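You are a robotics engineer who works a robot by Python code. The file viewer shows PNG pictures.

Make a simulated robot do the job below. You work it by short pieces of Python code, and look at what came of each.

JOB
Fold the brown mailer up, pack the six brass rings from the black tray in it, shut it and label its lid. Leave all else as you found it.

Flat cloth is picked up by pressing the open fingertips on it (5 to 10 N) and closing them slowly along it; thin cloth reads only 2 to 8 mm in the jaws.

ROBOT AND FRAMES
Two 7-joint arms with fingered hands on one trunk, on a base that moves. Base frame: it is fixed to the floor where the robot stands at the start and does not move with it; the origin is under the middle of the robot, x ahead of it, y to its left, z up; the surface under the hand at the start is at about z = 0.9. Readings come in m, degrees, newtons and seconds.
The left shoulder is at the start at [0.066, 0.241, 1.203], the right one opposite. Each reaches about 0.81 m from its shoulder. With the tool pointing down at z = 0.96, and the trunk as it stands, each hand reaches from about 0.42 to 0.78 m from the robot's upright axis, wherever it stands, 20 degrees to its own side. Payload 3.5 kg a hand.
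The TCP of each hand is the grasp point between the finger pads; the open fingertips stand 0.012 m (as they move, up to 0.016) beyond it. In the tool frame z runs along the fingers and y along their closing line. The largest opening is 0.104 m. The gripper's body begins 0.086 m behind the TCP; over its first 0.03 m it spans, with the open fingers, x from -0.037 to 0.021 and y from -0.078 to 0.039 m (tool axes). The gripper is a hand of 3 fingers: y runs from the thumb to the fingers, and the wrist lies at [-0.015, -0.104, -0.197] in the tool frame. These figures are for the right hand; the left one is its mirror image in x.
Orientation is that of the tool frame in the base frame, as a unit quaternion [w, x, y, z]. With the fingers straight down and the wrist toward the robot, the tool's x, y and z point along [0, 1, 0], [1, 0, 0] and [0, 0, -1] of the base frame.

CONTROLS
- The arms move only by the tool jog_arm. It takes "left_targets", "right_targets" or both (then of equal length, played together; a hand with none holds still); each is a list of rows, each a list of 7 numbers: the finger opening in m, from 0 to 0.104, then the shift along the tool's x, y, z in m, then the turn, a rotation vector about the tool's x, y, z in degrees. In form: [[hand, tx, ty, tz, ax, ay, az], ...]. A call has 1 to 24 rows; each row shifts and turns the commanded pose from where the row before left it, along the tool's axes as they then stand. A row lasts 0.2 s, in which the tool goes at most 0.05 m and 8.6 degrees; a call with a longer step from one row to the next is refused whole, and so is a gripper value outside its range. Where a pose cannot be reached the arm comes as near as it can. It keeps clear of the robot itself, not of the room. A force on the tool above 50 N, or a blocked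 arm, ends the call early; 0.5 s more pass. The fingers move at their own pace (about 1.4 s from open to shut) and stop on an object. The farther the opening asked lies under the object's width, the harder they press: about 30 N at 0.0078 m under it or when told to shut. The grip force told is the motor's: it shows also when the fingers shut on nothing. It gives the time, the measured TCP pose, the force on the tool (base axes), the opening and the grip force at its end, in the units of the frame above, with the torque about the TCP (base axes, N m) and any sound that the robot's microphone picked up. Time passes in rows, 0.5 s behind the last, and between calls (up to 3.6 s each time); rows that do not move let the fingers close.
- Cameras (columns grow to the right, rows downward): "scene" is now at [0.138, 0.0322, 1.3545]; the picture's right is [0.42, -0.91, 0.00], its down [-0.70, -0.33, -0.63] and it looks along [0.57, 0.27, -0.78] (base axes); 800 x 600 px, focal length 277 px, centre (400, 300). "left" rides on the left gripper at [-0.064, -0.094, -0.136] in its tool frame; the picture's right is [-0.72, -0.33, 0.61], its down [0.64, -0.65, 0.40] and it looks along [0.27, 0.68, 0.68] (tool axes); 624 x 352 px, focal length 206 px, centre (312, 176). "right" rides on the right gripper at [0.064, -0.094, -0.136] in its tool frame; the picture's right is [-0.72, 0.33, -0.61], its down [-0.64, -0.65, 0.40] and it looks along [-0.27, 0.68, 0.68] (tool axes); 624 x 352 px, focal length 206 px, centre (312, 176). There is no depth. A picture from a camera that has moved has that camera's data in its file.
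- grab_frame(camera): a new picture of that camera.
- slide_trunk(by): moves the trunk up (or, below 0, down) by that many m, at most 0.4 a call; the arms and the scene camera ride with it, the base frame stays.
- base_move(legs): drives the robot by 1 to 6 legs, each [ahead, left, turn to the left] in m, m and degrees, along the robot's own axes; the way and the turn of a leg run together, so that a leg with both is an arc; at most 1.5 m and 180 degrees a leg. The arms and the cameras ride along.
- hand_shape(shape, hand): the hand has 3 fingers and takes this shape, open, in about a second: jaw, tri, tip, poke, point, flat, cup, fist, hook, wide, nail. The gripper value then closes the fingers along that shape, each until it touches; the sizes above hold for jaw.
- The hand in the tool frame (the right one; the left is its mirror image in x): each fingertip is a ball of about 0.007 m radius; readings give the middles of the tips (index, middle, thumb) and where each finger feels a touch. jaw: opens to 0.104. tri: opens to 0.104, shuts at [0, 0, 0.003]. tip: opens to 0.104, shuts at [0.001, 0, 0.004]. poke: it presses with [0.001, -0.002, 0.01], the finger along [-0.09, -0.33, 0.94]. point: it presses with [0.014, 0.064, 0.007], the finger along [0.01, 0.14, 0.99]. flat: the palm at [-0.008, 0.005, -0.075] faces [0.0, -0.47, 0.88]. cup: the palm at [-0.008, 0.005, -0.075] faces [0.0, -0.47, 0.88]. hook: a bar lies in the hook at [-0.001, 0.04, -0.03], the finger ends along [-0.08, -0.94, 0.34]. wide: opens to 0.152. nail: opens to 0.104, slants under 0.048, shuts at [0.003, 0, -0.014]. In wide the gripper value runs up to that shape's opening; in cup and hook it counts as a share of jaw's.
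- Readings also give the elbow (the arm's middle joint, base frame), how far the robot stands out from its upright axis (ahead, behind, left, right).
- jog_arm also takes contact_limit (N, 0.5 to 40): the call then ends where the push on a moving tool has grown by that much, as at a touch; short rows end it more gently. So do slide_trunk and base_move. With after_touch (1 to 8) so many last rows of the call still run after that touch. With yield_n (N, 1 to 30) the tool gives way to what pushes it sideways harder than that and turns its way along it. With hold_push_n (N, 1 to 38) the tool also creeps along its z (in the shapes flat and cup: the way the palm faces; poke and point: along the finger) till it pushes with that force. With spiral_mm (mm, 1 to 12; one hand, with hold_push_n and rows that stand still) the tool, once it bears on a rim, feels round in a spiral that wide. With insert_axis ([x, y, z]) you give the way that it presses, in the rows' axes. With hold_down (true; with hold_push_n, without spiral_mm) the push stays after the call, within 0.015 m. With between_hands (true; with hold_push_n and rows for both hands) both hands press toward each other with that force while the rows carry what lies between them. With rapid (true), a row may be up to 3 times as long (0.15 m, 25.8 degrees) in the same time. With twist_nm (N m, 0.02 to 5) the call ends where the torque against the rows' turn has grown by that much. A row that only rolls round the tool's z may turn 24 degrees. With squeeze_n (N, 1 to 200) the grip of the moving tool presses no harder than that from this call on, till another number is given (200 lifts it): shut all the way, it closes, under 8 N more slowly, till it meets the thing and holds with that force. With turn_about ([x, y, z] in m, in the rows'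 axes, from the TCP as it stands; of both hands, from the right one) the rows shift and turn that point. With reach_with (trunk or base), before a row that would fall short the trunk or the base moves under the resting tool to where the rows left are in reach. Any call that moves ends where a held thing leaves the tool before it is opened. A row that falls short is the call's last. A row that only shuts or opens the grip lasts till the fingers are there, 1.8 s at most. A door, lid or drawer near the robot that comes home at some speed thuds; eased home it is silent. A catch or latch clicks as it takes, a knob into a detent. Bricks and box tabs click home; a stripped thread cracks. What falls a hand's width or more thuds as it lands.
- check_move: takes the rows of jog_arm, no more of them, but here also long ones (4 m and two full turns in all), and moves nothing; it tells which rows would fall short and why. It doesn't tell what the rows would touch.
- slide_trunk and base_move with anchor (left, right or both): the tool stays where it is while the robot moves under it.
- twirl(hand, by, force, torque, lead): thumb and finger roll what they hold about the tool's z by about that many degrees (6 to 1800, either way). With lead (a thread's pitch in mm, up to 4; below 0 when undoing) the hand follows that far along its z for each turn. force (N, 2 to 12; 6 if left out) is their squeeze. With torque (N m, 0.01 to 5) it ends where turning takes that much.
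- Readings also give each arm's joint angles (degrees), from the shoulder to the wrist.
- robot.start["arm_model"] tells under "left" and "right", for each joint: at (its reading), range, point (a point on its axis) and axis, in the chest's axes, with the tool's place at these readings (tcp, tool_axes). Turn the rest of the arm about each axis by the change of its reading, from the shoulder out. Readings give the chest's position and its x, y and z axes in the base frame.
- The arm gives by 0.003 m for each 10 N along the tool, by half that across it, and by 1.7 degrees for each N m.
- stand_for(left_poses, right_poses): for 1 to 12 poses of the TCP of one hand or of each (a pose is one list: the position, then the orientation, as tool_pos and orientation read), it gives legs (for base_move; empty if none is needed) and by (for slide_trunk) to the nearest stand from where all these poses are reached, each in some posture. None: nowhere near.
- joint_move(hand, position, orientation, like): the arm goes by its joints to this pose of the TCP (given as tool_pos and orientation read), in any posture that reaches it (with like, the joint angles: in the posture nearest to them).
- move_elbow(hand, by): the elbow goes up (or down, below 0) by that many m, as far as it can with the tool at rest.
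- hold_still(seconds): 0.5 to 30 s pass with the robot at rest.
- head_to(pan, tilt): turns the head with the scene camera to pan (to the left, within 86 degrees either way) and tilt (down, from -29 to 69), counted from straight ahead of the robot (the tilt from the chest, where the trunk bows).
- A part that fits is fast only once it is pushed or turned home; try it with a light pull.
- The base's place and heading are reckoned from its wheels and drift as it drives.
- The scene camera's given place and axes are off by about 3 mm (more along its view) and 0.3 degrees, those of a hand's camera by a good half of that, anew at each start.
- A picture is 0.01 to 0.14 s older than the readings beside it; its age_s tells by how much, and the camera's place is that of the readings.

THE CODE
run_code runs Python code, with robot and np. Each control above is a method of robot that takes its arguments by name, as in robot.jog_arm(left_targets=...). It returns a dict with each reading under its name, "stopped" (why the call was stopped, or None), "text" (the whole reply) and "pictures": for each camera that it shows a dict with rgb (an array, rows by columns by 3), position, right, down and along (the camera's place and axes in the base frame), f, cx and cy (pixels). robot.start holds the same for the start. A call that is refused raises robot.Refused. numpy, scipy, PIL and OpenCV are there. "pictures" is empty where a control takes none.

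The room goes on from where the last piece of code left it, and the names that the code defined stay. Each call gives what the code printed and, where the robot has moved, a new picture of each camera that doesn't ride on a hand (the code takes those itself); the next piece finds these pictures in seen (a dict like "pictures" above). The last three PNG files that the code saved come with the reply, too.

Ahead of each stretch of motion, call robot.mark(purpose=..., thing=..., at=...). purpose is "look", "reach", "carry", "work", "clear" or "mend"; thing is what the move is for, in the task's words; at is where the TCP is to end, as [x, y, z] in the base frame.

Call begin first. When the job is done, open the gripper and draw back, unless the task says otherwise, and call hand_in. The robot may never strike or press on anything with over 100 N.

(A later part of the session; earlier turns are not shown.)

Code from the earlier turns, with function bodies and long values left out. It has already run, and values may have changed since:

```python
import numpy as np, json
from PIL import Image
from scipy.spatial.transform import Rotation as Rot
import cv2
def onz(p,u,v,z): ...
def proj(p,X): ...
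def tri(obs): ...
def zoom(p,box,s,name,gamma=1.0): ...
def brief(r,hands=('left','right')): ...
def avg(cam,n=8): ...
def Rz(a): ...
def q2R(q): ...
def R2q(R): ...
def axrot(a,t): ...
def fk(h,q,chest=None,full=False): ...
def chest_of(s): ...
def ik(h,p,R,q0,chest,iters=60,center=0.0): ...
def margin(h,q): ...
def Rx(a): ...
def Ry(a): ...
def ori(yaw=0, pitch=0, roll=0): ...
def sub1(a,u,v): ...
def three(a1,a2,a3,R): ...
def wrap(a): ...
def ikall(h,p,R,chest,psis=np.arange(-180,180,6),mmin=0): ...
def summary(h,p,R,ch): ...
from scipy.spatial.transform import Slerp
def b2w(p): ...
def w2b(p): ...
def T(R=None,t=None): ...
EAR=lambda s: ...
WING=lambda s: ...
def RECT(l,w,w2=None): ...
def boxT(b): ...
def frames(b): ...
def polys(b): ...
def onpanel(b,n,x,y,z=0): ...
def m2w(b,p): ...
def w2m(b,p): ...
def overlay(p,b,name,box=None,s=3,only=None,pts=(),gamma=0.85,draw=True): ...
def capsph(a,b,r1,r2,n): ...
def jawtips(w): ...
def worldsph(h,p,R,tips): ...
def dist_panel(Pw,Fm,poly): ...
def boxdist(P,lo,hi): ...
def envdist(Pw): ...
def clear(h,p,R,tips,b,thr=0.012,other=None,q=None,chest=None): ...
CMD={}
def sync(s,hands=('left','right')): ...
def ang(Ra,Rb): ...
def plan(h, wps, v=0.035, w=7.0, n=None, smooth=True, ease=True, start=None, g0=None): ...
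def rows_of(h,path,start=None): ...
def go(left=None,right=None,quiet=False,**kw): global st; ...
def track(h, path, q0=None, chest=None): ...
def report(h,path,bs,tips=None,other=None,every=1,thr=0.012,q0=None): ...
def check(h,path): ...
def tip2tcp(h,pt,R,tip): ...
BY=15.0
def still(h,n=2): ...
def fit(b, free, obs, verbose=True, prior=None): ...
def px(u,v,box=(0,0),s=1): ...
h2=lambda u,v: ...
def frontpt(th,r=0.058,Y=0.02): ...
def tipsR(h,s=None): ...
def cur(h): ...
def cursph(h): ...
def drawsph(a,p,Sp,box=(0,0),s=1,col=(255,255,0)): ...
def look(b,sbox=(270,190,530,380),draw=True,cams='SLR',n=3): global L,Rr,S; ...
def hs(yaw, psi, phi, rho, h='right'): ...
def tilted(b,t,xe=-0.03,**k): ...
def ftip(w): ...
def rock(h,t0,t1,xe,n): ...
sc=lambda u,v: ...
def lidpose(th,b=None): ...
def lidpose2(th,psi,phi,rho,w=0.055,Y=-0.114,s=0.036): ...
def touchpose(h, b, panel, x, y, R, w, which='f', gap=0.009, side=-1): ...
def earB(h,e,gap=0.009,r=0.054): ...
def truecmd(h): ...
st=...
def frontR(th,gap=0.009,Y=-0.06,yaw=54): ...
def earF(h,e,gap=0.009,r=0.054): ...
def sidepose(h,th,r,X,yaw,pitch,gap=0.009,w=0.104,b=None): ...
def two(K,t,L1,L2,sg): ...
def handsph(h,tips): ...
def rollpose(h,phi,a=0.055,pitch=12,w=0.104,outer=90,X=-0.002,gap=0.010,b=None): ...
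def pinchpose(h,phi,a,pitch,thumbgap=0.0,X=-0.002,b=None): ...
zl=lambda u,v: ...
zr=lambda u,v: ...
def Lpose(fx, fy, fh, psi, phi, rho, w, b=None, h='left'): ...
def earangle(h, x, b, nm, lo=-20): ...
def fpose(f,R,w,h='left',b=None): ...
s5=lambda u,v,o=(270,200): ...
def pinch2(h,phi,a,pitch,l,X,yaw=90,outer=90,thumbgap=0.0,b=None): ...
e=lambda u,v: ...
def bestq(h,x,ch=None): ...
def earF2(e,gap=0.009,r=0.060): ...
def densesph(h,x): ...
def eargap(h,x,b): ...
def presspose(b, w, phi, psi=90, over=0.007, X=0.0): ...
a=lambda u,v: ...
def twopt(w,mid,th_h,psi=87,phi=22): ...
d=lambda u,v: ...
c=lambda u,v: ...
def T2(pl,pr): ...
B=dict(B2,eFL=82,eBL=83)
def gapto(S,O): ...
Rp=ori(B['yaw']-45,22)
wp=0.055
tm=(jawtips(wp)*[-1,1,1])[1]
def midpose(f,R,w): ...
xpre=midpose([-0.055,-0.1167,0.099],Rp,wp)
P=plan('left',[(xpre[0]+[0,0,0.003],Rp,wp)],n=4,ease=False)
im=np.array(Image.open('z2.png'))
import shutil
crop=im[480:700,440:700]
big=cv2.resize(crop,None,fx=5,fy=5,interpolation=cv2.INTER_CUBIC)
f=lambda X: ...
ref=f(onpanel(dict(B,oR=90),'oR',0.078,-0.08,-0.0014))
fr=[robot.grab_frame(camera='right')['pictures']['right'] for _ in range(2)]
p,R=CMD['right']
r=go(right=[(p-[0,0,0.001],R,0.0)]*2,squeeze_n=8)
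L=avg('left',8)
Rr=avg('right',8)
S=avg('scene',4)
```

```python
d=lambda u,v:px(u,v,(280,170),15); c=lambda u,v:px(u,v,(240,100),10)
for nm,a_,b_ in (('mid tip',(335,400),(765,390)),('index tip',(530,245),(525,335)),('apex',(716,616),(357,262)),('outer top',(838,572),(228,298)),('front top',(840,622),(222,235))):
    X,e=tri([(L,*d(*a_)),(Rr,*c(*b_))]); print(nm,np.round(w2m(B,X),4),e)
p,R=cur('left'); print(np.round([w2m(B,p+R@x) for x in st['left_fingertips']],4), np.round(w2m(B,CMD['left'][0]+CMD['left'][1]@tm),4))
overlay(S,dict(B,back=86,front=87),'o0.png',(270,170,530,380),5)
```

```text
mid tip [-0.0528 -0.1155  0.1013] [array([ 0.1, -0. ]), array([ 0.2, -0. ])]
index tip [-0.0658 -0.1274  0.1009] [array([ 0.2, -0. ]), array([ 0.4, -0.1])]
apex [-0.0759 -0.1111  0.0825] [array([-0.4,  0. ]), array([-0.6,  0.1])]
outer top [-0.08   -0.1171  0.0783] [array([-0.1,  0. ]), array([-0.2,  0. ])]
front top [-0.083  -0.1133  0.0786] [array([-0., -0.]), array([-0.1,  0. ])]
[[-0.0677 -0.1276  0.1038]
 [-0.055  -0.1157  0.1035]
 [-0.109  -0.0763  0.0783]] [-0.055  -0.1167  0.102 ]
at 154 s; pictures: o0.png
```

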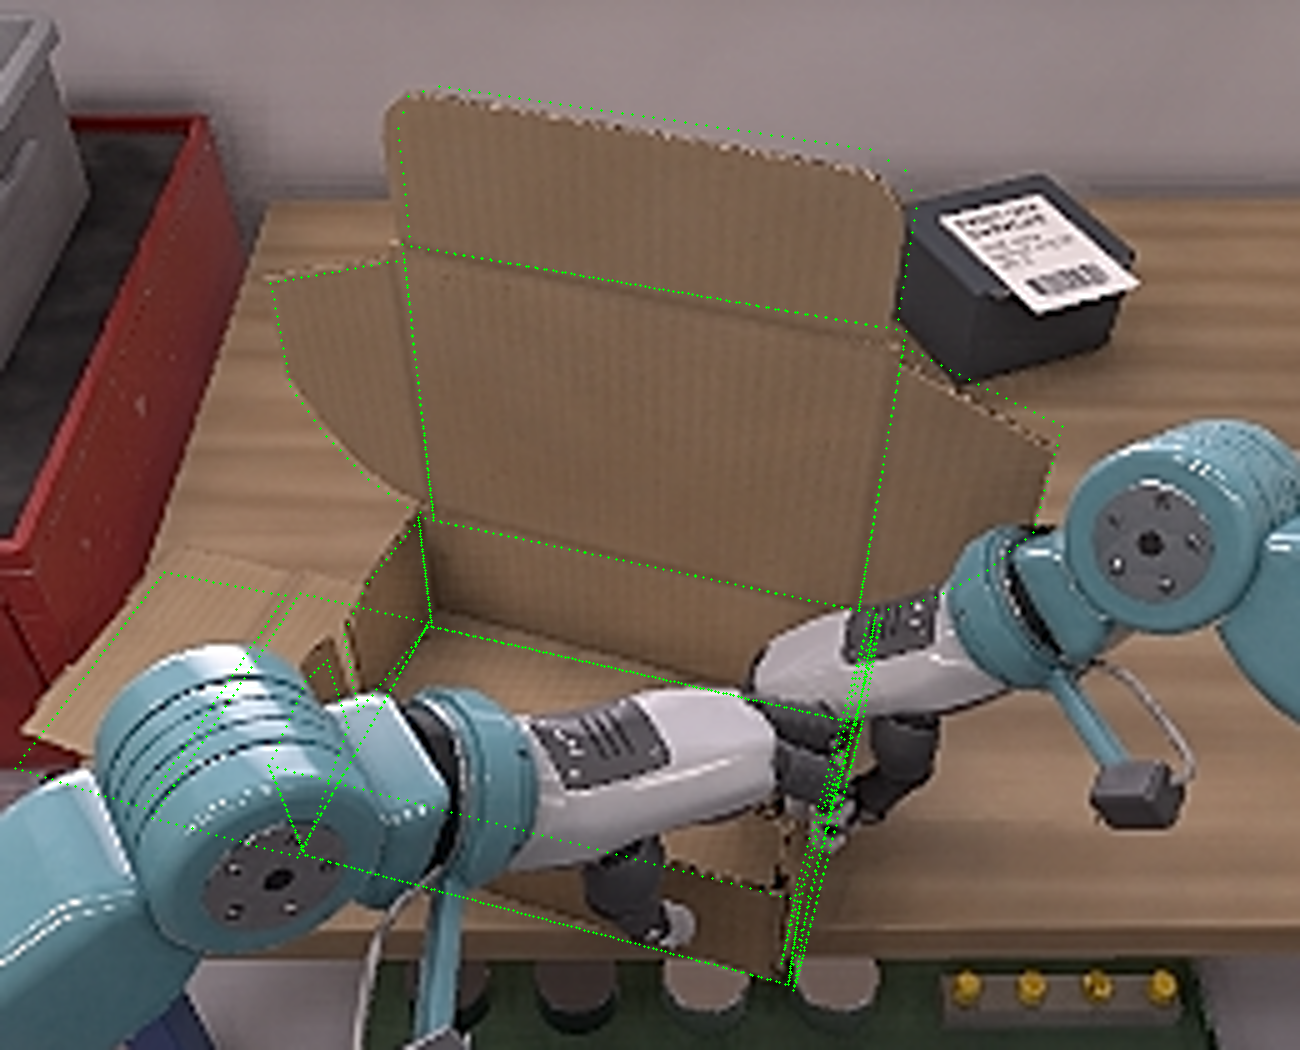

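```python
x1=midpose([-0.053,-0.1128,0.091],Rp,wp); x2=midpose([-0.055,-0.1080,0.060],Rp,wp)
P=plan('left',[x1,x2],v=0.0045,ease=False); print(len(P))
robot.mark(purpose='work',thing='ledge of the right side, to seat the tabs',at=list(map(float,x1[0]-[0,0,0.005])))
r=go(left=P,contact_limit=33); brief(r,('right',))
p,R=cur('left'); print(np.round([w2m(B,p+R@x) for x in st['left_fingertips']],4),[None if x is None else np.round(w2m(B,p+R@x),4) for x in st.get('left_touch',[])])
L=avg('left',8); Rr=avg('right',8)
zoom(L,(280,170,360,240),15,'z2.png',0.7); zoom(Rr,(240,100,360,210),10,'z1.png',0.7)
```

```text
10
t 157.2 stopped stopped in row 10 (left hand): the force on the tool changed by as much as was asked; the commanded pose now lies on the row's line, as far along as the tool got
  left [0.3819, 0.0793, 0.9787] [0.213, 0.906, 0.354, 0.095] F [-0.7, -0.8, 8.1] w 0.0524 gf 0.1 q [28.0, 24.5, -49.6, 110.3, 43.5, -42.1, -9.8] elb [0.0502, 0.3857, 1.0534]
   left_touch : [None, [0.0101, 0.0331, 0.0142], None]
   right_touch : [[0.0052, 0.0059, 0.0027], [-0.0099, 0.0054, 0.0021], [0.0002, -0.0037, 0.0021]]
   left joints allow a turn about the tool's z of : [280.0, -50.0]
   heard : click, click
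   stops so far : 1, the hardest at 50 N
   stopped in row 10 (left hand) : the force on the tool changed by as much as was asked; the commanded pose now lies on the row's line, as far along as the tool got
   err mm left [0. 0. 0.] 0.0
t 157.2 stopped stopped in row 10 (left hand): the force on the tool changed by as much as was asked; the commanded pose now lies on the row's line, as far along as the tool got
  right [0.4557, 0.054, 0.9382] [0.001, 0.007, 1.0, 0.016] F [-0.3, 1.0, 1.2] w 0.012 gf 8.7 q [49.4, 29.3, -55.6, 86.2, 73.3, -61.9, -35.4] elb [0.3037, -0.2789, 1.1257]
   left_touch : [None, [0.0101, 0.0331, 0.0142], None]
   right_touch : [[0.0052, 0.0059, 0.0027], [-0.0099, 0.0054, 0.0021], [0.0002, -0.0037, 0.0021]]
   left joints allow a turn about the tool's z of : [280.0, -50.0]
   heard : click, click
   stops so far : 1, the hardest at 50 N
   stopped in row 10 (left hand) : the force on the tool changed by as much as was asked; the commanded pose now lies on the row's line, as far along as the tool got
[[-0.0649 -0.1231  0.0909]
 [-0.0534 -0.1107  0.0886]
 [-0.105  -0.0727  0.0597]] [None, array([-0.0514, -0.1136,  0.0813]), None]
at 157 s; pictures: scene, z2.png, z1.png
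```

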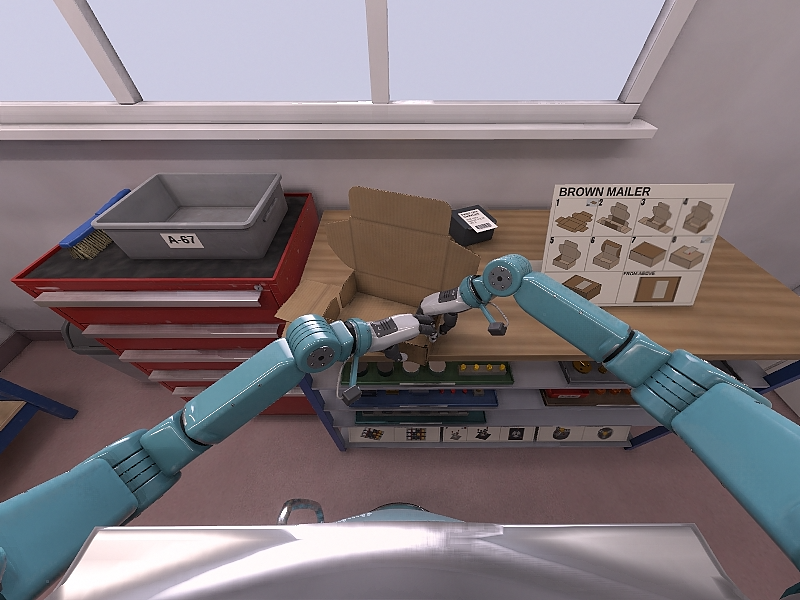

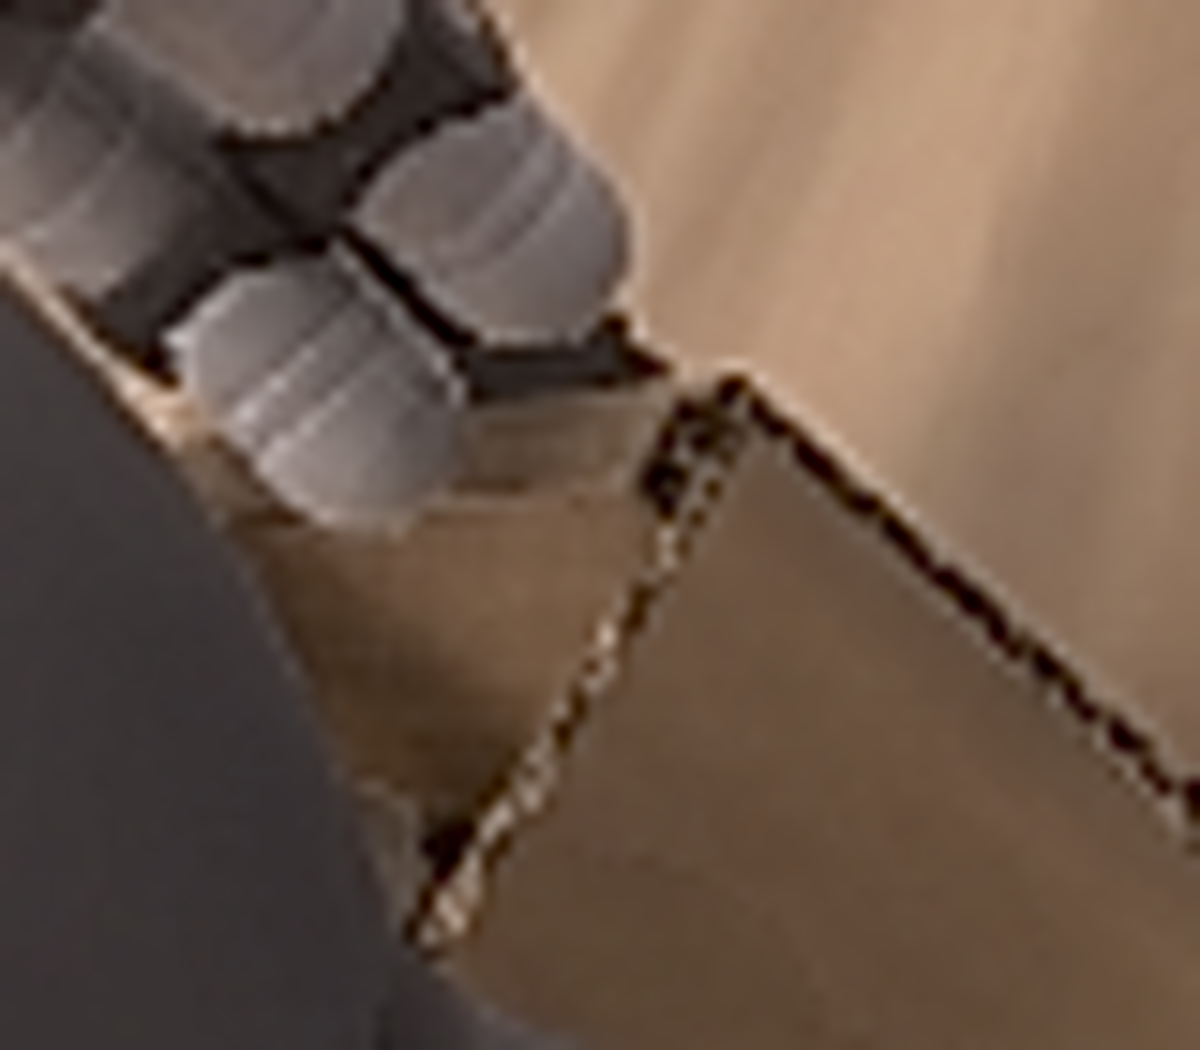

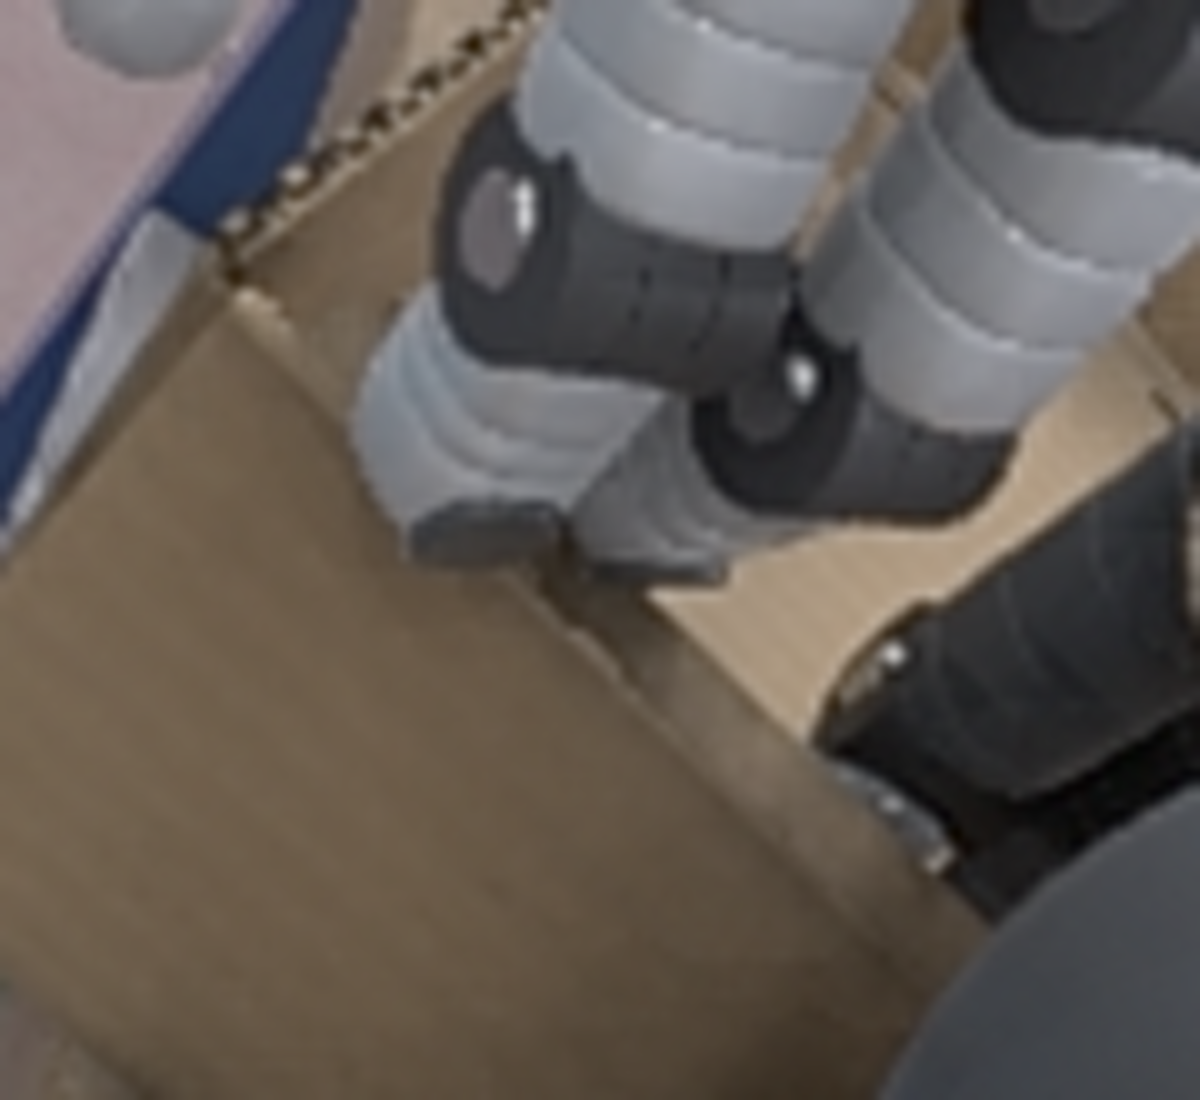

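```python
S=avg('scene',4)
obs=[(S,'wL',(0.069,-0.122),px(268,278,(270,170),5)),(S,'iL',(0.075,0.073),px(22,732,(270,170),5)),(L,'oR',(0.078,-0.08),d(735,385)),(Rr,'oR',(0.078,-0.08),c(243,300))]
B.update(front=86.5,back=86.5,oR=90,lR=90,iR=90,yaw=-4.6)
pr,Rr_=cur('right'); ctr=pr+Rr_@np.array([-0.002,0.001,0.002])
o=ctr-Rz(B['yaw'])@[-0.0055,-0.118,0]; B.update(x=o[0],y=o[1]); print(B['x'],B['y'])
overlay(S,B,'o0.png',(270,170,530,380),5)
cN=b2w(np.array([0.064,-0.295,0.9])); BN=dict(B,x=cN[0],y=cN[1],yaw=21.0)
TB=boxT(BN)@np.linalg.inv(boxT(B)); pn=(TB@np.r_[CMD['right'][0],1])[:3]; Rn=TB[:3,:3]@CMD['right'][1]
print(np.round(pn-CMD['right'][0],3),summary('right',pn,Rn,chest_of(st)))
KS=[(0,.063,-.068,42,58,.012),(12,.066,-.067,43,56,.012),(25,.076,-.061,45,52,.012),(42,.10,-.054,52,44,.011),(60,.128,-.044,66,32,.010),(78,.14,-.028,81,20,.009),(94,.14,-.012,90,12,.009)]
SP=[sidepose('left',*k,b=BN) for k in KS]
q0=bestq('left',SP[0][0]); print(q0)
report('left',[k[0] for k in SP],[k[1] for k in SP],q0=q0)
for k in SP: print(np.round(w2m(BN,k[0][0]),3))
```

```text
0.47266396732992383 0.17221410077614457
[ 0.041 -0.035  0.   ]  | q6+ psi -18..138 best 90 m50 [ 75  27 -90  57 -59  63  97] | q6- psi -30..120 best 84 m49 [ 72  27 -83  57 115 -66 -82]
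[ -12.72364053    9.9328523     4.31667663   77.56275141  133.44571005
  -52.82199611 -130.5468981 ]
0 ([-13, 10, 4, 78, 133, -53, -131], 30) ['fing-oL:-7', 'fing-lL:-7', 'fing-iL:-4']
1 ([-15, 14, 2, 84, 133, -48, -126], 30) ['fing-oL:-2', 'fing-lL:-5', 'fing-iL:-6']
2 ([-16, 21, 0, 91, 131, -41, -117], 33) ['fing-oL:-3', 'fing-lL:-2', 'fing-iL:-6']
3 ([-15, 38, -5, 102, 125, -34, -97], 38) ['fing-lL:7', 'fing-iL:-5']
4 ([2, 56, -15, 107, 115, -40, -71], 36) ['fing-iL:-4']
5 ([30, 51, -28, 101, 102, -63, -56], 43) ['fing-iL:-0']
6 ([46, 41, -37, 92, 95, -76, -54], 39) ['fing-iL:0']
[-0.101  0.206 -0.058]
[-0.101  0.212 -0.044]
[-0.097  0.223 -0.024]
[-0.091  0.24   0.02 ]
[-0.075  0.243  0.078]
[-0.048  0.216  0.12 ]
[-0.023  0.179  0.133]
at 157 s; pictures: o0.png
```

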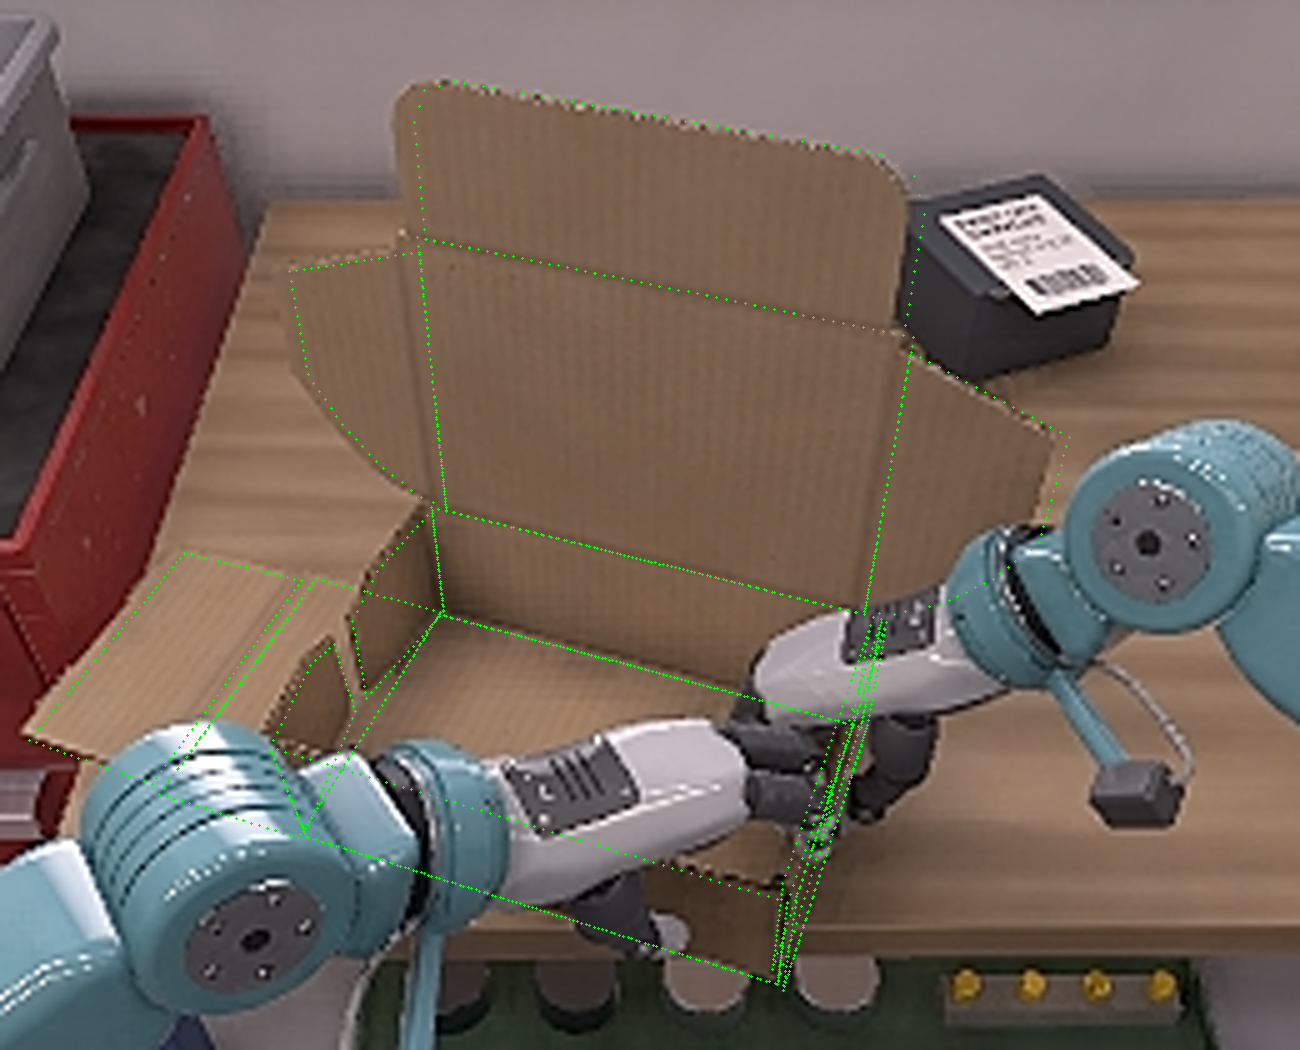

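```python
truecmd('left'); truecmd('right')
x0=SP[0][0]; Xn=Rz(BN['yaw'])@[1,0,0]
xwait=(x0[0]-Xn*0.055+[0,0,-0.004],x0[1],0.104)
sl=Slerp([0,1],Rot.from_matrix([CMD['left'][1],x0[1]]))
wl=[(CMD['left'][0]+Rz(B['yaw'])@[-0.012,0.004,0.020],sl(0.03).as_matrix(),0.06),(m2w(B,[-0.155,-0.02,0.095]),sl(0.3).as_matrix(),0.08),(m2w(BN,[-0.175,0.15,0.01]),sl(0.75).as_matrix(),0.10),xwait]
PL=plan('left',wl,v=0.03,w=6); N=len(PL); print(N)
TB=boxT(BN)@np.linalg.inv(boxT(B)); pn=(TB@np.r_[CMD['right'][0],1])[:3]; Rn=TB[:3,:3]@CMD['right'][1]
PR=still('right',3)+plan('right',[(pn,Rn,0.0)],n=N-3)
bs=[]
for x in PR:
    Tx=T(x[1],x[0])@np.linalg.inv(T(CMD['right'][1],CMD['right'][0]))@boxT(B); bs.append(dict(B,x=Tx[0,3],y=Tx[1,3],yaw=np.degrees(np.arctan2(Tx[1,0],Tx[0,0]))))
report('left',PL,bs,thr=0.02); print(track('right',PR[::4]))
print([np.round(w2b(onpanel(b,'iL',0.078,y)),3)[:2].tolist() for b in bs[::3] for y in (-0.073,)])
```

```text
13
0 ([27, 26, -48, 114, 42, -44, -8], 30) ['fing-eFR:18', 'fing-oR:15', 'fing-lR:15', 'fing-iR:16']
1 ([22, 28, -46, 118, 40, -42, -7], 25) []
2 ([17, 34, -43, 122, 41, -37, -8], 21) []
3 ([13, 41, -41, 125, 42, -29, -8], 18) []
4 ([6, 44, -37, 127, 42, -23, -9], 16) []
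5 ([-3, 46, -34, 128, 39, -14, -10], 16) []
6 ([-11, 47, -32, 125, 51, -3, -26], 19) []
7 ([-13, 50, -38, 120, 46, 11, -22], 24) []
8 ([-13, 50, -43, 112, 42, 22, -19], 31) []
9 ([-10, 49, -47, 105, 41, 31, -17], 38) []
10 ([-7, 48, -51, 97, 40, 40, -14], 47) []
11 ([-5, 46, -52, 87, 37, 48, -9], 56) []
12 ([-3, 45, -55, 83, 37, 52, -7], 61) []
[array([ 48.78121919,  28.77993256, -54.16386519,  85.80524923,
        72.70576247, -62.78427919, -35.95008562]), array([ 50.15769705,  28.18023052, -53.78059535,  81.7932681 ,
        77.06390445, -64.88037002, -43.7807837 ]), array([ 54.48399439,  25.62730392, -53.6179712 ,  69.84755231,
        85.83649199, -71.90432721, -62.85315332]), array([ 59.08634483,  22.02461493, -54.22559348,  57.10827058,
        90.4510917 , -79.17712527, -78.68728646])]
[[0.25, -0.016], [0.242, -0.013], [0.196, -0.002], [0.148, 0.0], [0.107, -0.004]]
at 157 s; pictures: scene
```

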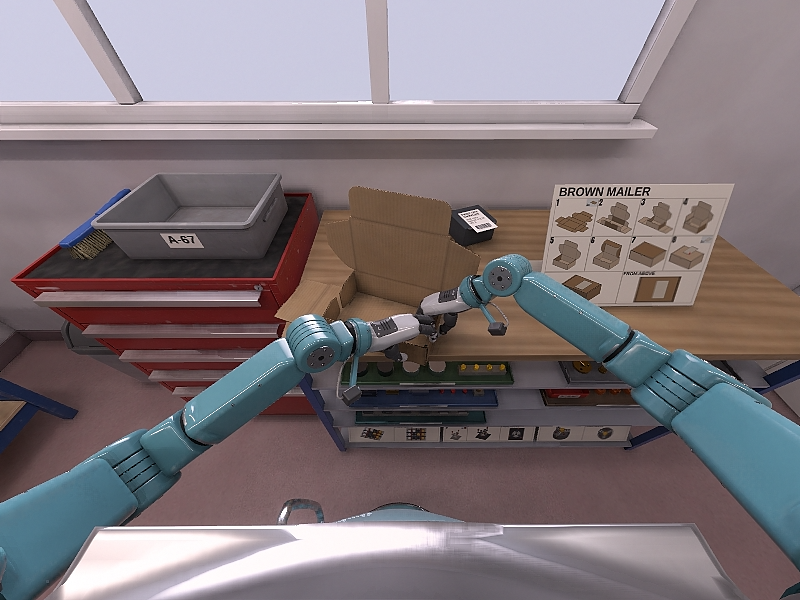

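```python
check('left',PL)
robot.mark(purpose='carry',thing='mailer, turned so that its left side panel overhangs the edge',at=list(map(float,pn)))
r=go(left=PL,right=PR,squeeze_n=30)
look(BN,(270,190,530,400),cams='SLR')
```

```text
check left every row is in reach
left fingertips at the last pose, as now bent (base frame): [[0.258, 0.256, 0.87], [0.264, 0.272, 0.867], [0.223, 0.276, 0.811]]
t 160.3 stopped None
  left [0.2384, 0.2696, 0.8416] [0.392, 0.725, 0.498, 0.268] F [-0.2, 0.2, -0.1] w 0.1029 gf 0.0 q [-11.7, 41.9, -41.1, 85.7, 25.3, 45.8, -0.2] elb [-0.1446, 0.4215, 1.0719]
  right [0.4961, 0.0185, 0.9379] [-0.003, -0.215, 0.977, 0.016] F [-1.7, 1.4, 3.3] w 0.009 gf 29.8 q [58.7, 22.3, -54.1, 57.9, 90.3, -79.1, -78.3] elb [0.3301, -0.2399, 1.1547]
   right_touch : [[0.006, 0.0072, 0.0038], [-0.0097, 0.0042, 0.002], [0.0016, -0.0022, 0.0027]]
   left joints allow a turn about the tool's z of : [120.0, -80.0]
   right joints allow a turn about the tool's z of : [220.0, -30.0]
   stops so far : 1, the hardest at 50 N
   err mm left [-3.3  0.8  4. ] 1.3
   err mm right [-1.4 -0.2  0.3] 0.1
at 160 s; pictures: scene, o0.png, o1.png, o2.png
```

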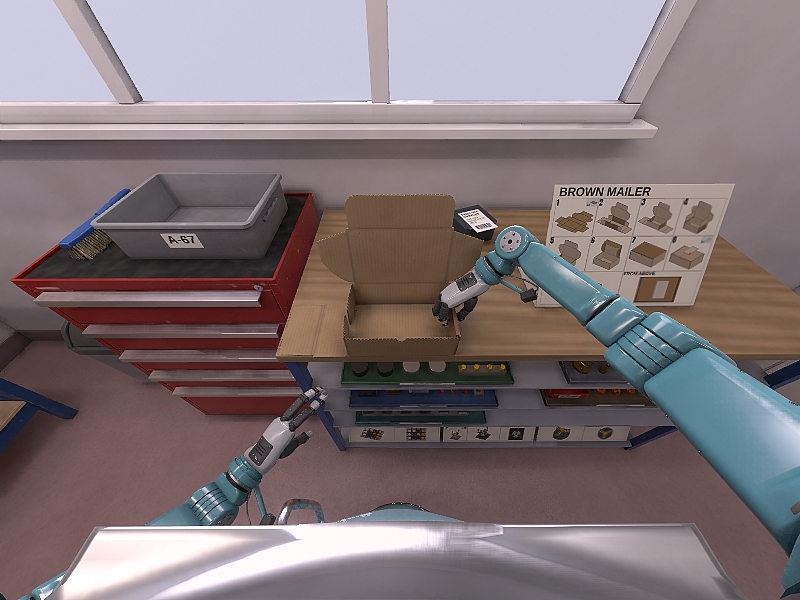

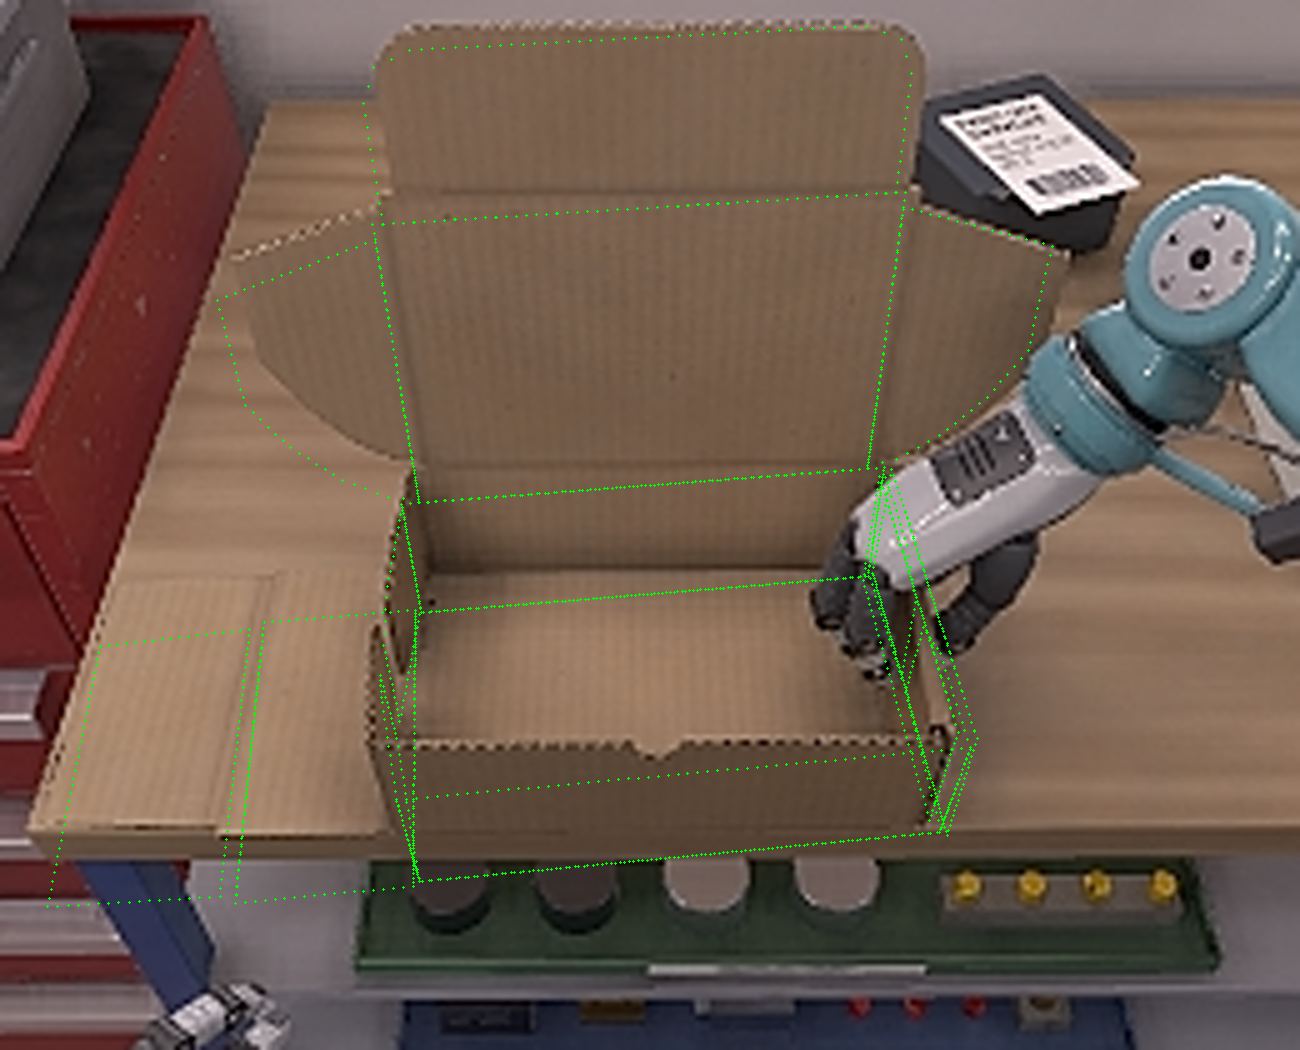

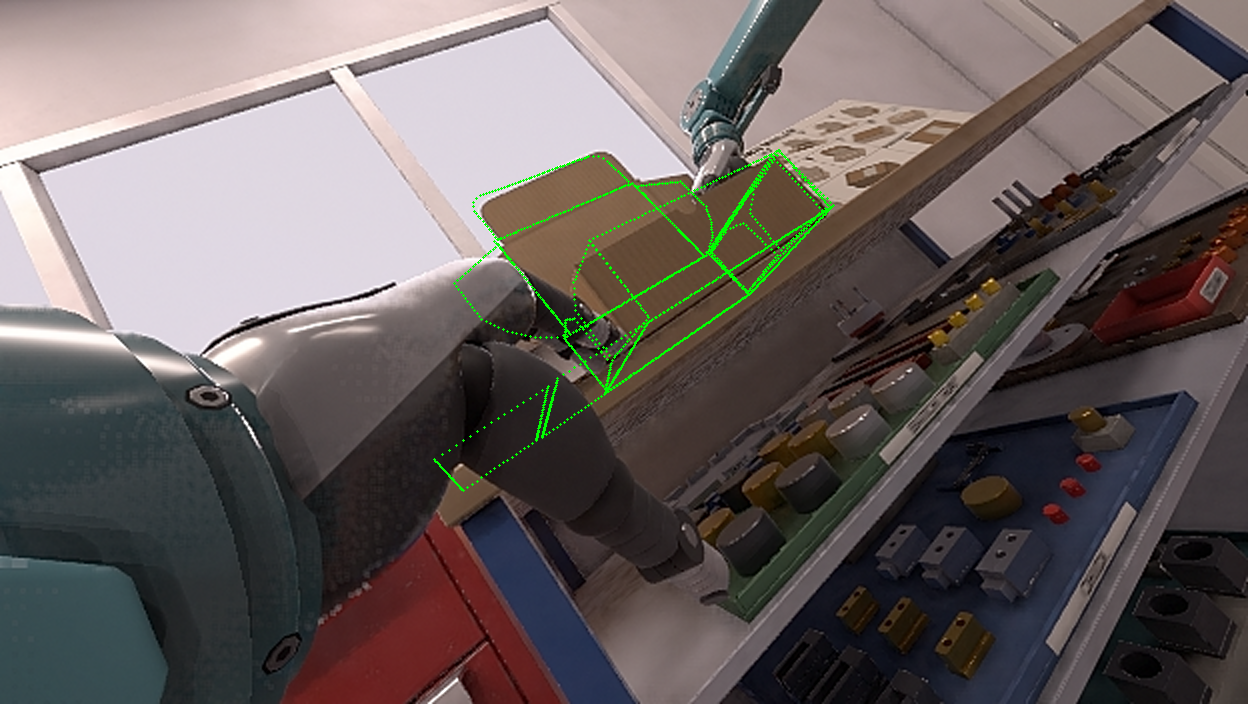

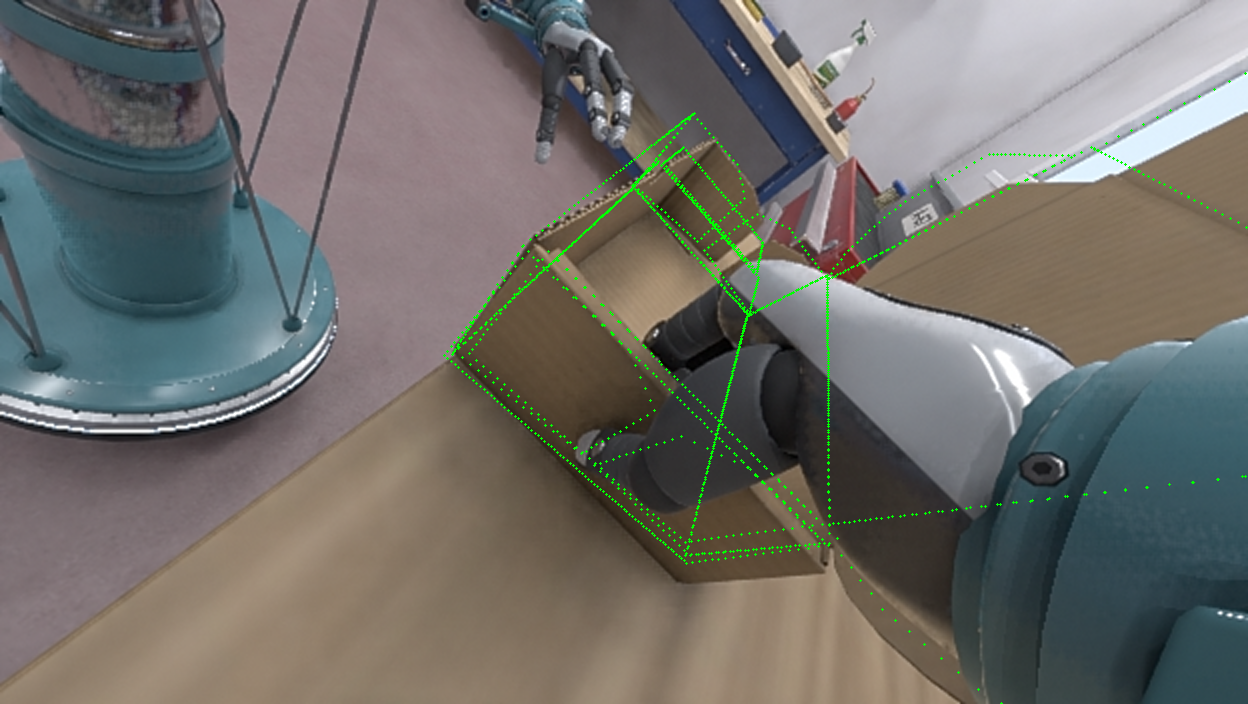

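```python
p,R=CMD['right']
pn2=p-Rz(BY)@[0.006,0,0]
robot.mark(purpose='carry',thing='mailer, turned so that its left side panel overhangs the edge',at=list(map(float,pn2)))
r=go(right=plan('right',[(pn2,Rz(5)@R,0.0)],n=3,ease=False))
look(dict(BN,yaw=20),(270,190,530,400),cams='SR',draw=False)
```

```text
t 161.2 stopped None
  right [0.4931, 0.0167, 0.9366] [-0.005, -0.253, 0.967, 0.017] F [0.3, -0.6, 1.0] w 0.0084 gf 29.9 q [59.4, 21.4, -54.4, 56.1, 91.1, -81.9, -82.7] elb [0.3353, -0.2342, 1.1547]
   right_touch : [[0.0054, 0.0074, 0.0024], [-0.0092, 0.0039, 0.0015], [0.0016, -0.0045, 0.0022]]
   right joints allow a turn about the tool's z of : [170.0, -30.0]
   stops so far : 1, the hardest at 50 N
   err mm right [ 1.3 -0.4 -1. ] 0.5
at 161 s; pictures: scene, o0.png, o2.png
```

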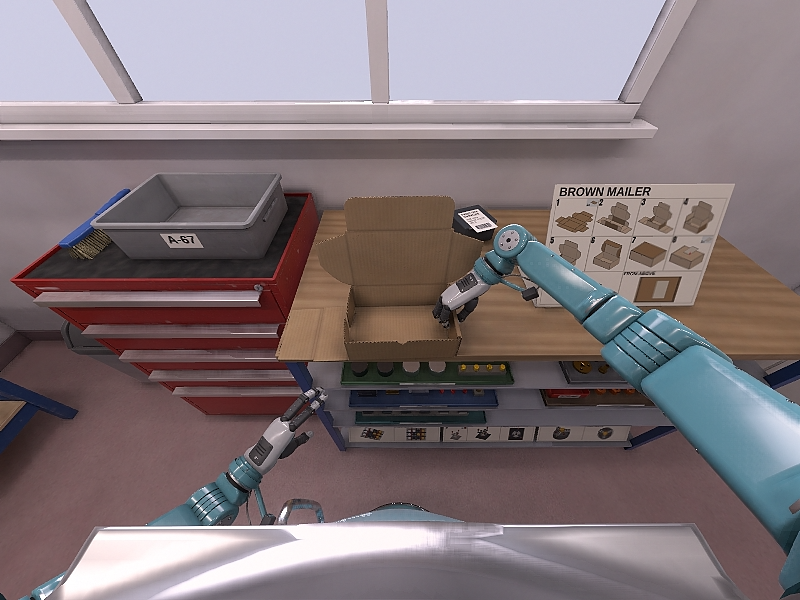

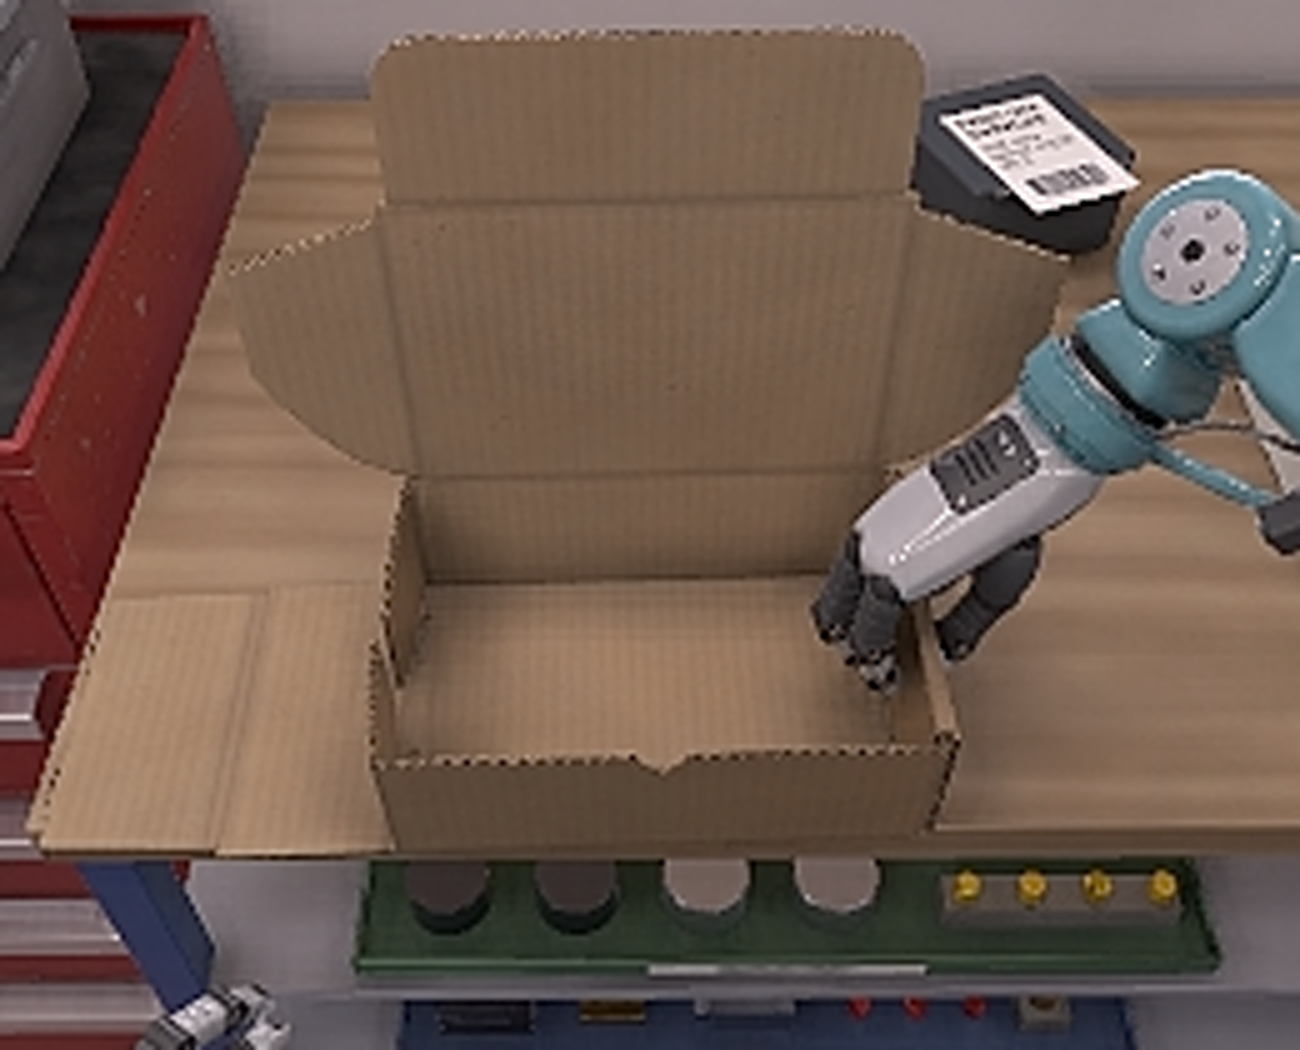

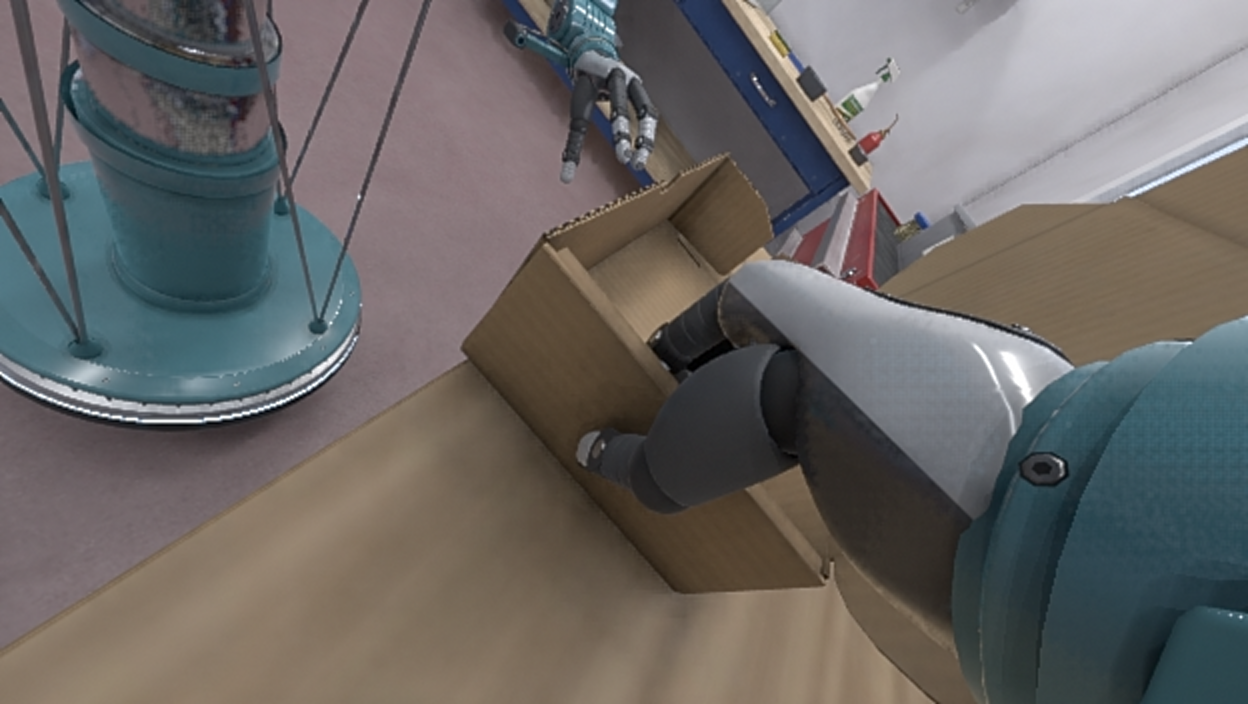

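```python
s5=lambda u,v,o=(270,190):px(u,v,o,5)
obs=[(S,'wL',(0.069,-0.122),s5(229,270)),(S,'wR',(0.069,0.122),s5(1070,260)),(S,'front',(0,0.1185),s5(930,828)),(S,'front',(0,-0.1185),s5(397,848)),(S,'front',(0.076,-0.1185),s5(377,765)),(S,'front',(0.076,0),s5(664,756)),(S,'iL',(0.075,0.073),s5(42,851)),(S,'oL',(0.078,0.08),s5(217,853)),(S,'back',(0,0.1185),s5(427,583)),
(Rr,'oR',(0,-0.08),h2(463,348)),(Rr,'oR',(0,0.08),h2(677,591)),(Rr,'oR',(0.078,-0.08),h2(548,243)),(Rr,'oR',(0.078,0.08),h2(824,584)),(Rr,'front',(0.076,-0.1185),h2(728,155)),(Rr,'base',(-0.078,0.1185),h2(668,218)),(Rr,'eFL',(0.074,0.003),h2(720,273))]
B=fit(dict(BN,yaw=16),['x','y','yaw','front','back','eFL'],obs)
print(w2b(onpanel(B,'oL',0.063,0.08)),w2b(onpanel(B,'iL',0.05,0.074)))
# bench edge as the scene camera sees it
print([np.round(w2b(onz(S,*s5(u,v),0.9)),4) for u,v in ((1000,828),(1250,828))],np.round(w2b(onz(S,*s5(217,853),0.9015)),4),np.round(w2b(onz(S,*s5(100,852),0.9015)),4))
print([np.round(w2b(onz(Rr,*h2(u,v),0.9)),4) for u,v in ((440,375),(200,525))])
L=avg('left',6); overlay(L,B,'o1.png',(150,100,400,300),5,gamma=0.6,only=['oL','lL','iL','front'])
```

```text
{'x': 0.4683, 'y': 0.1344, 'yaw': 16.7, 'front': 87.8, 'back': 87.2, 'eFL': 77.0} res [[2.1, 0.6], [0.7, -0.6], [-0.2, 1.6], [2.5, 0.6], [1.6, -0.2], [1.7, 0.0], [1.6, 0.0], [2.4, 1.4], [1.5, 1.2], [0.3, -2.0], [2.1, 0.2], [1.2, -1.0], [3.4, -1.2], [2.0, -0.4], [-0.8, 1.0], [2.8, 0.2]]
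[-0.0141813  -0.11314919  0.9015    ] [-0.01037518 -0.04099995  0.9015    ]
[array([ 0.0021, -0.4496,  0.9   ]), array([ 0.0019, -0.5649,  0.9   ])] [-0.0112 -0.0919  0.9015] [-0.0106 -0.0387  0.9015]
[array([ 0.0012, -0.4366,  0.9   ]), array([ 0.0017, -0.5191,  0.9   ])]
at 161 s; pictures: o1.png
```

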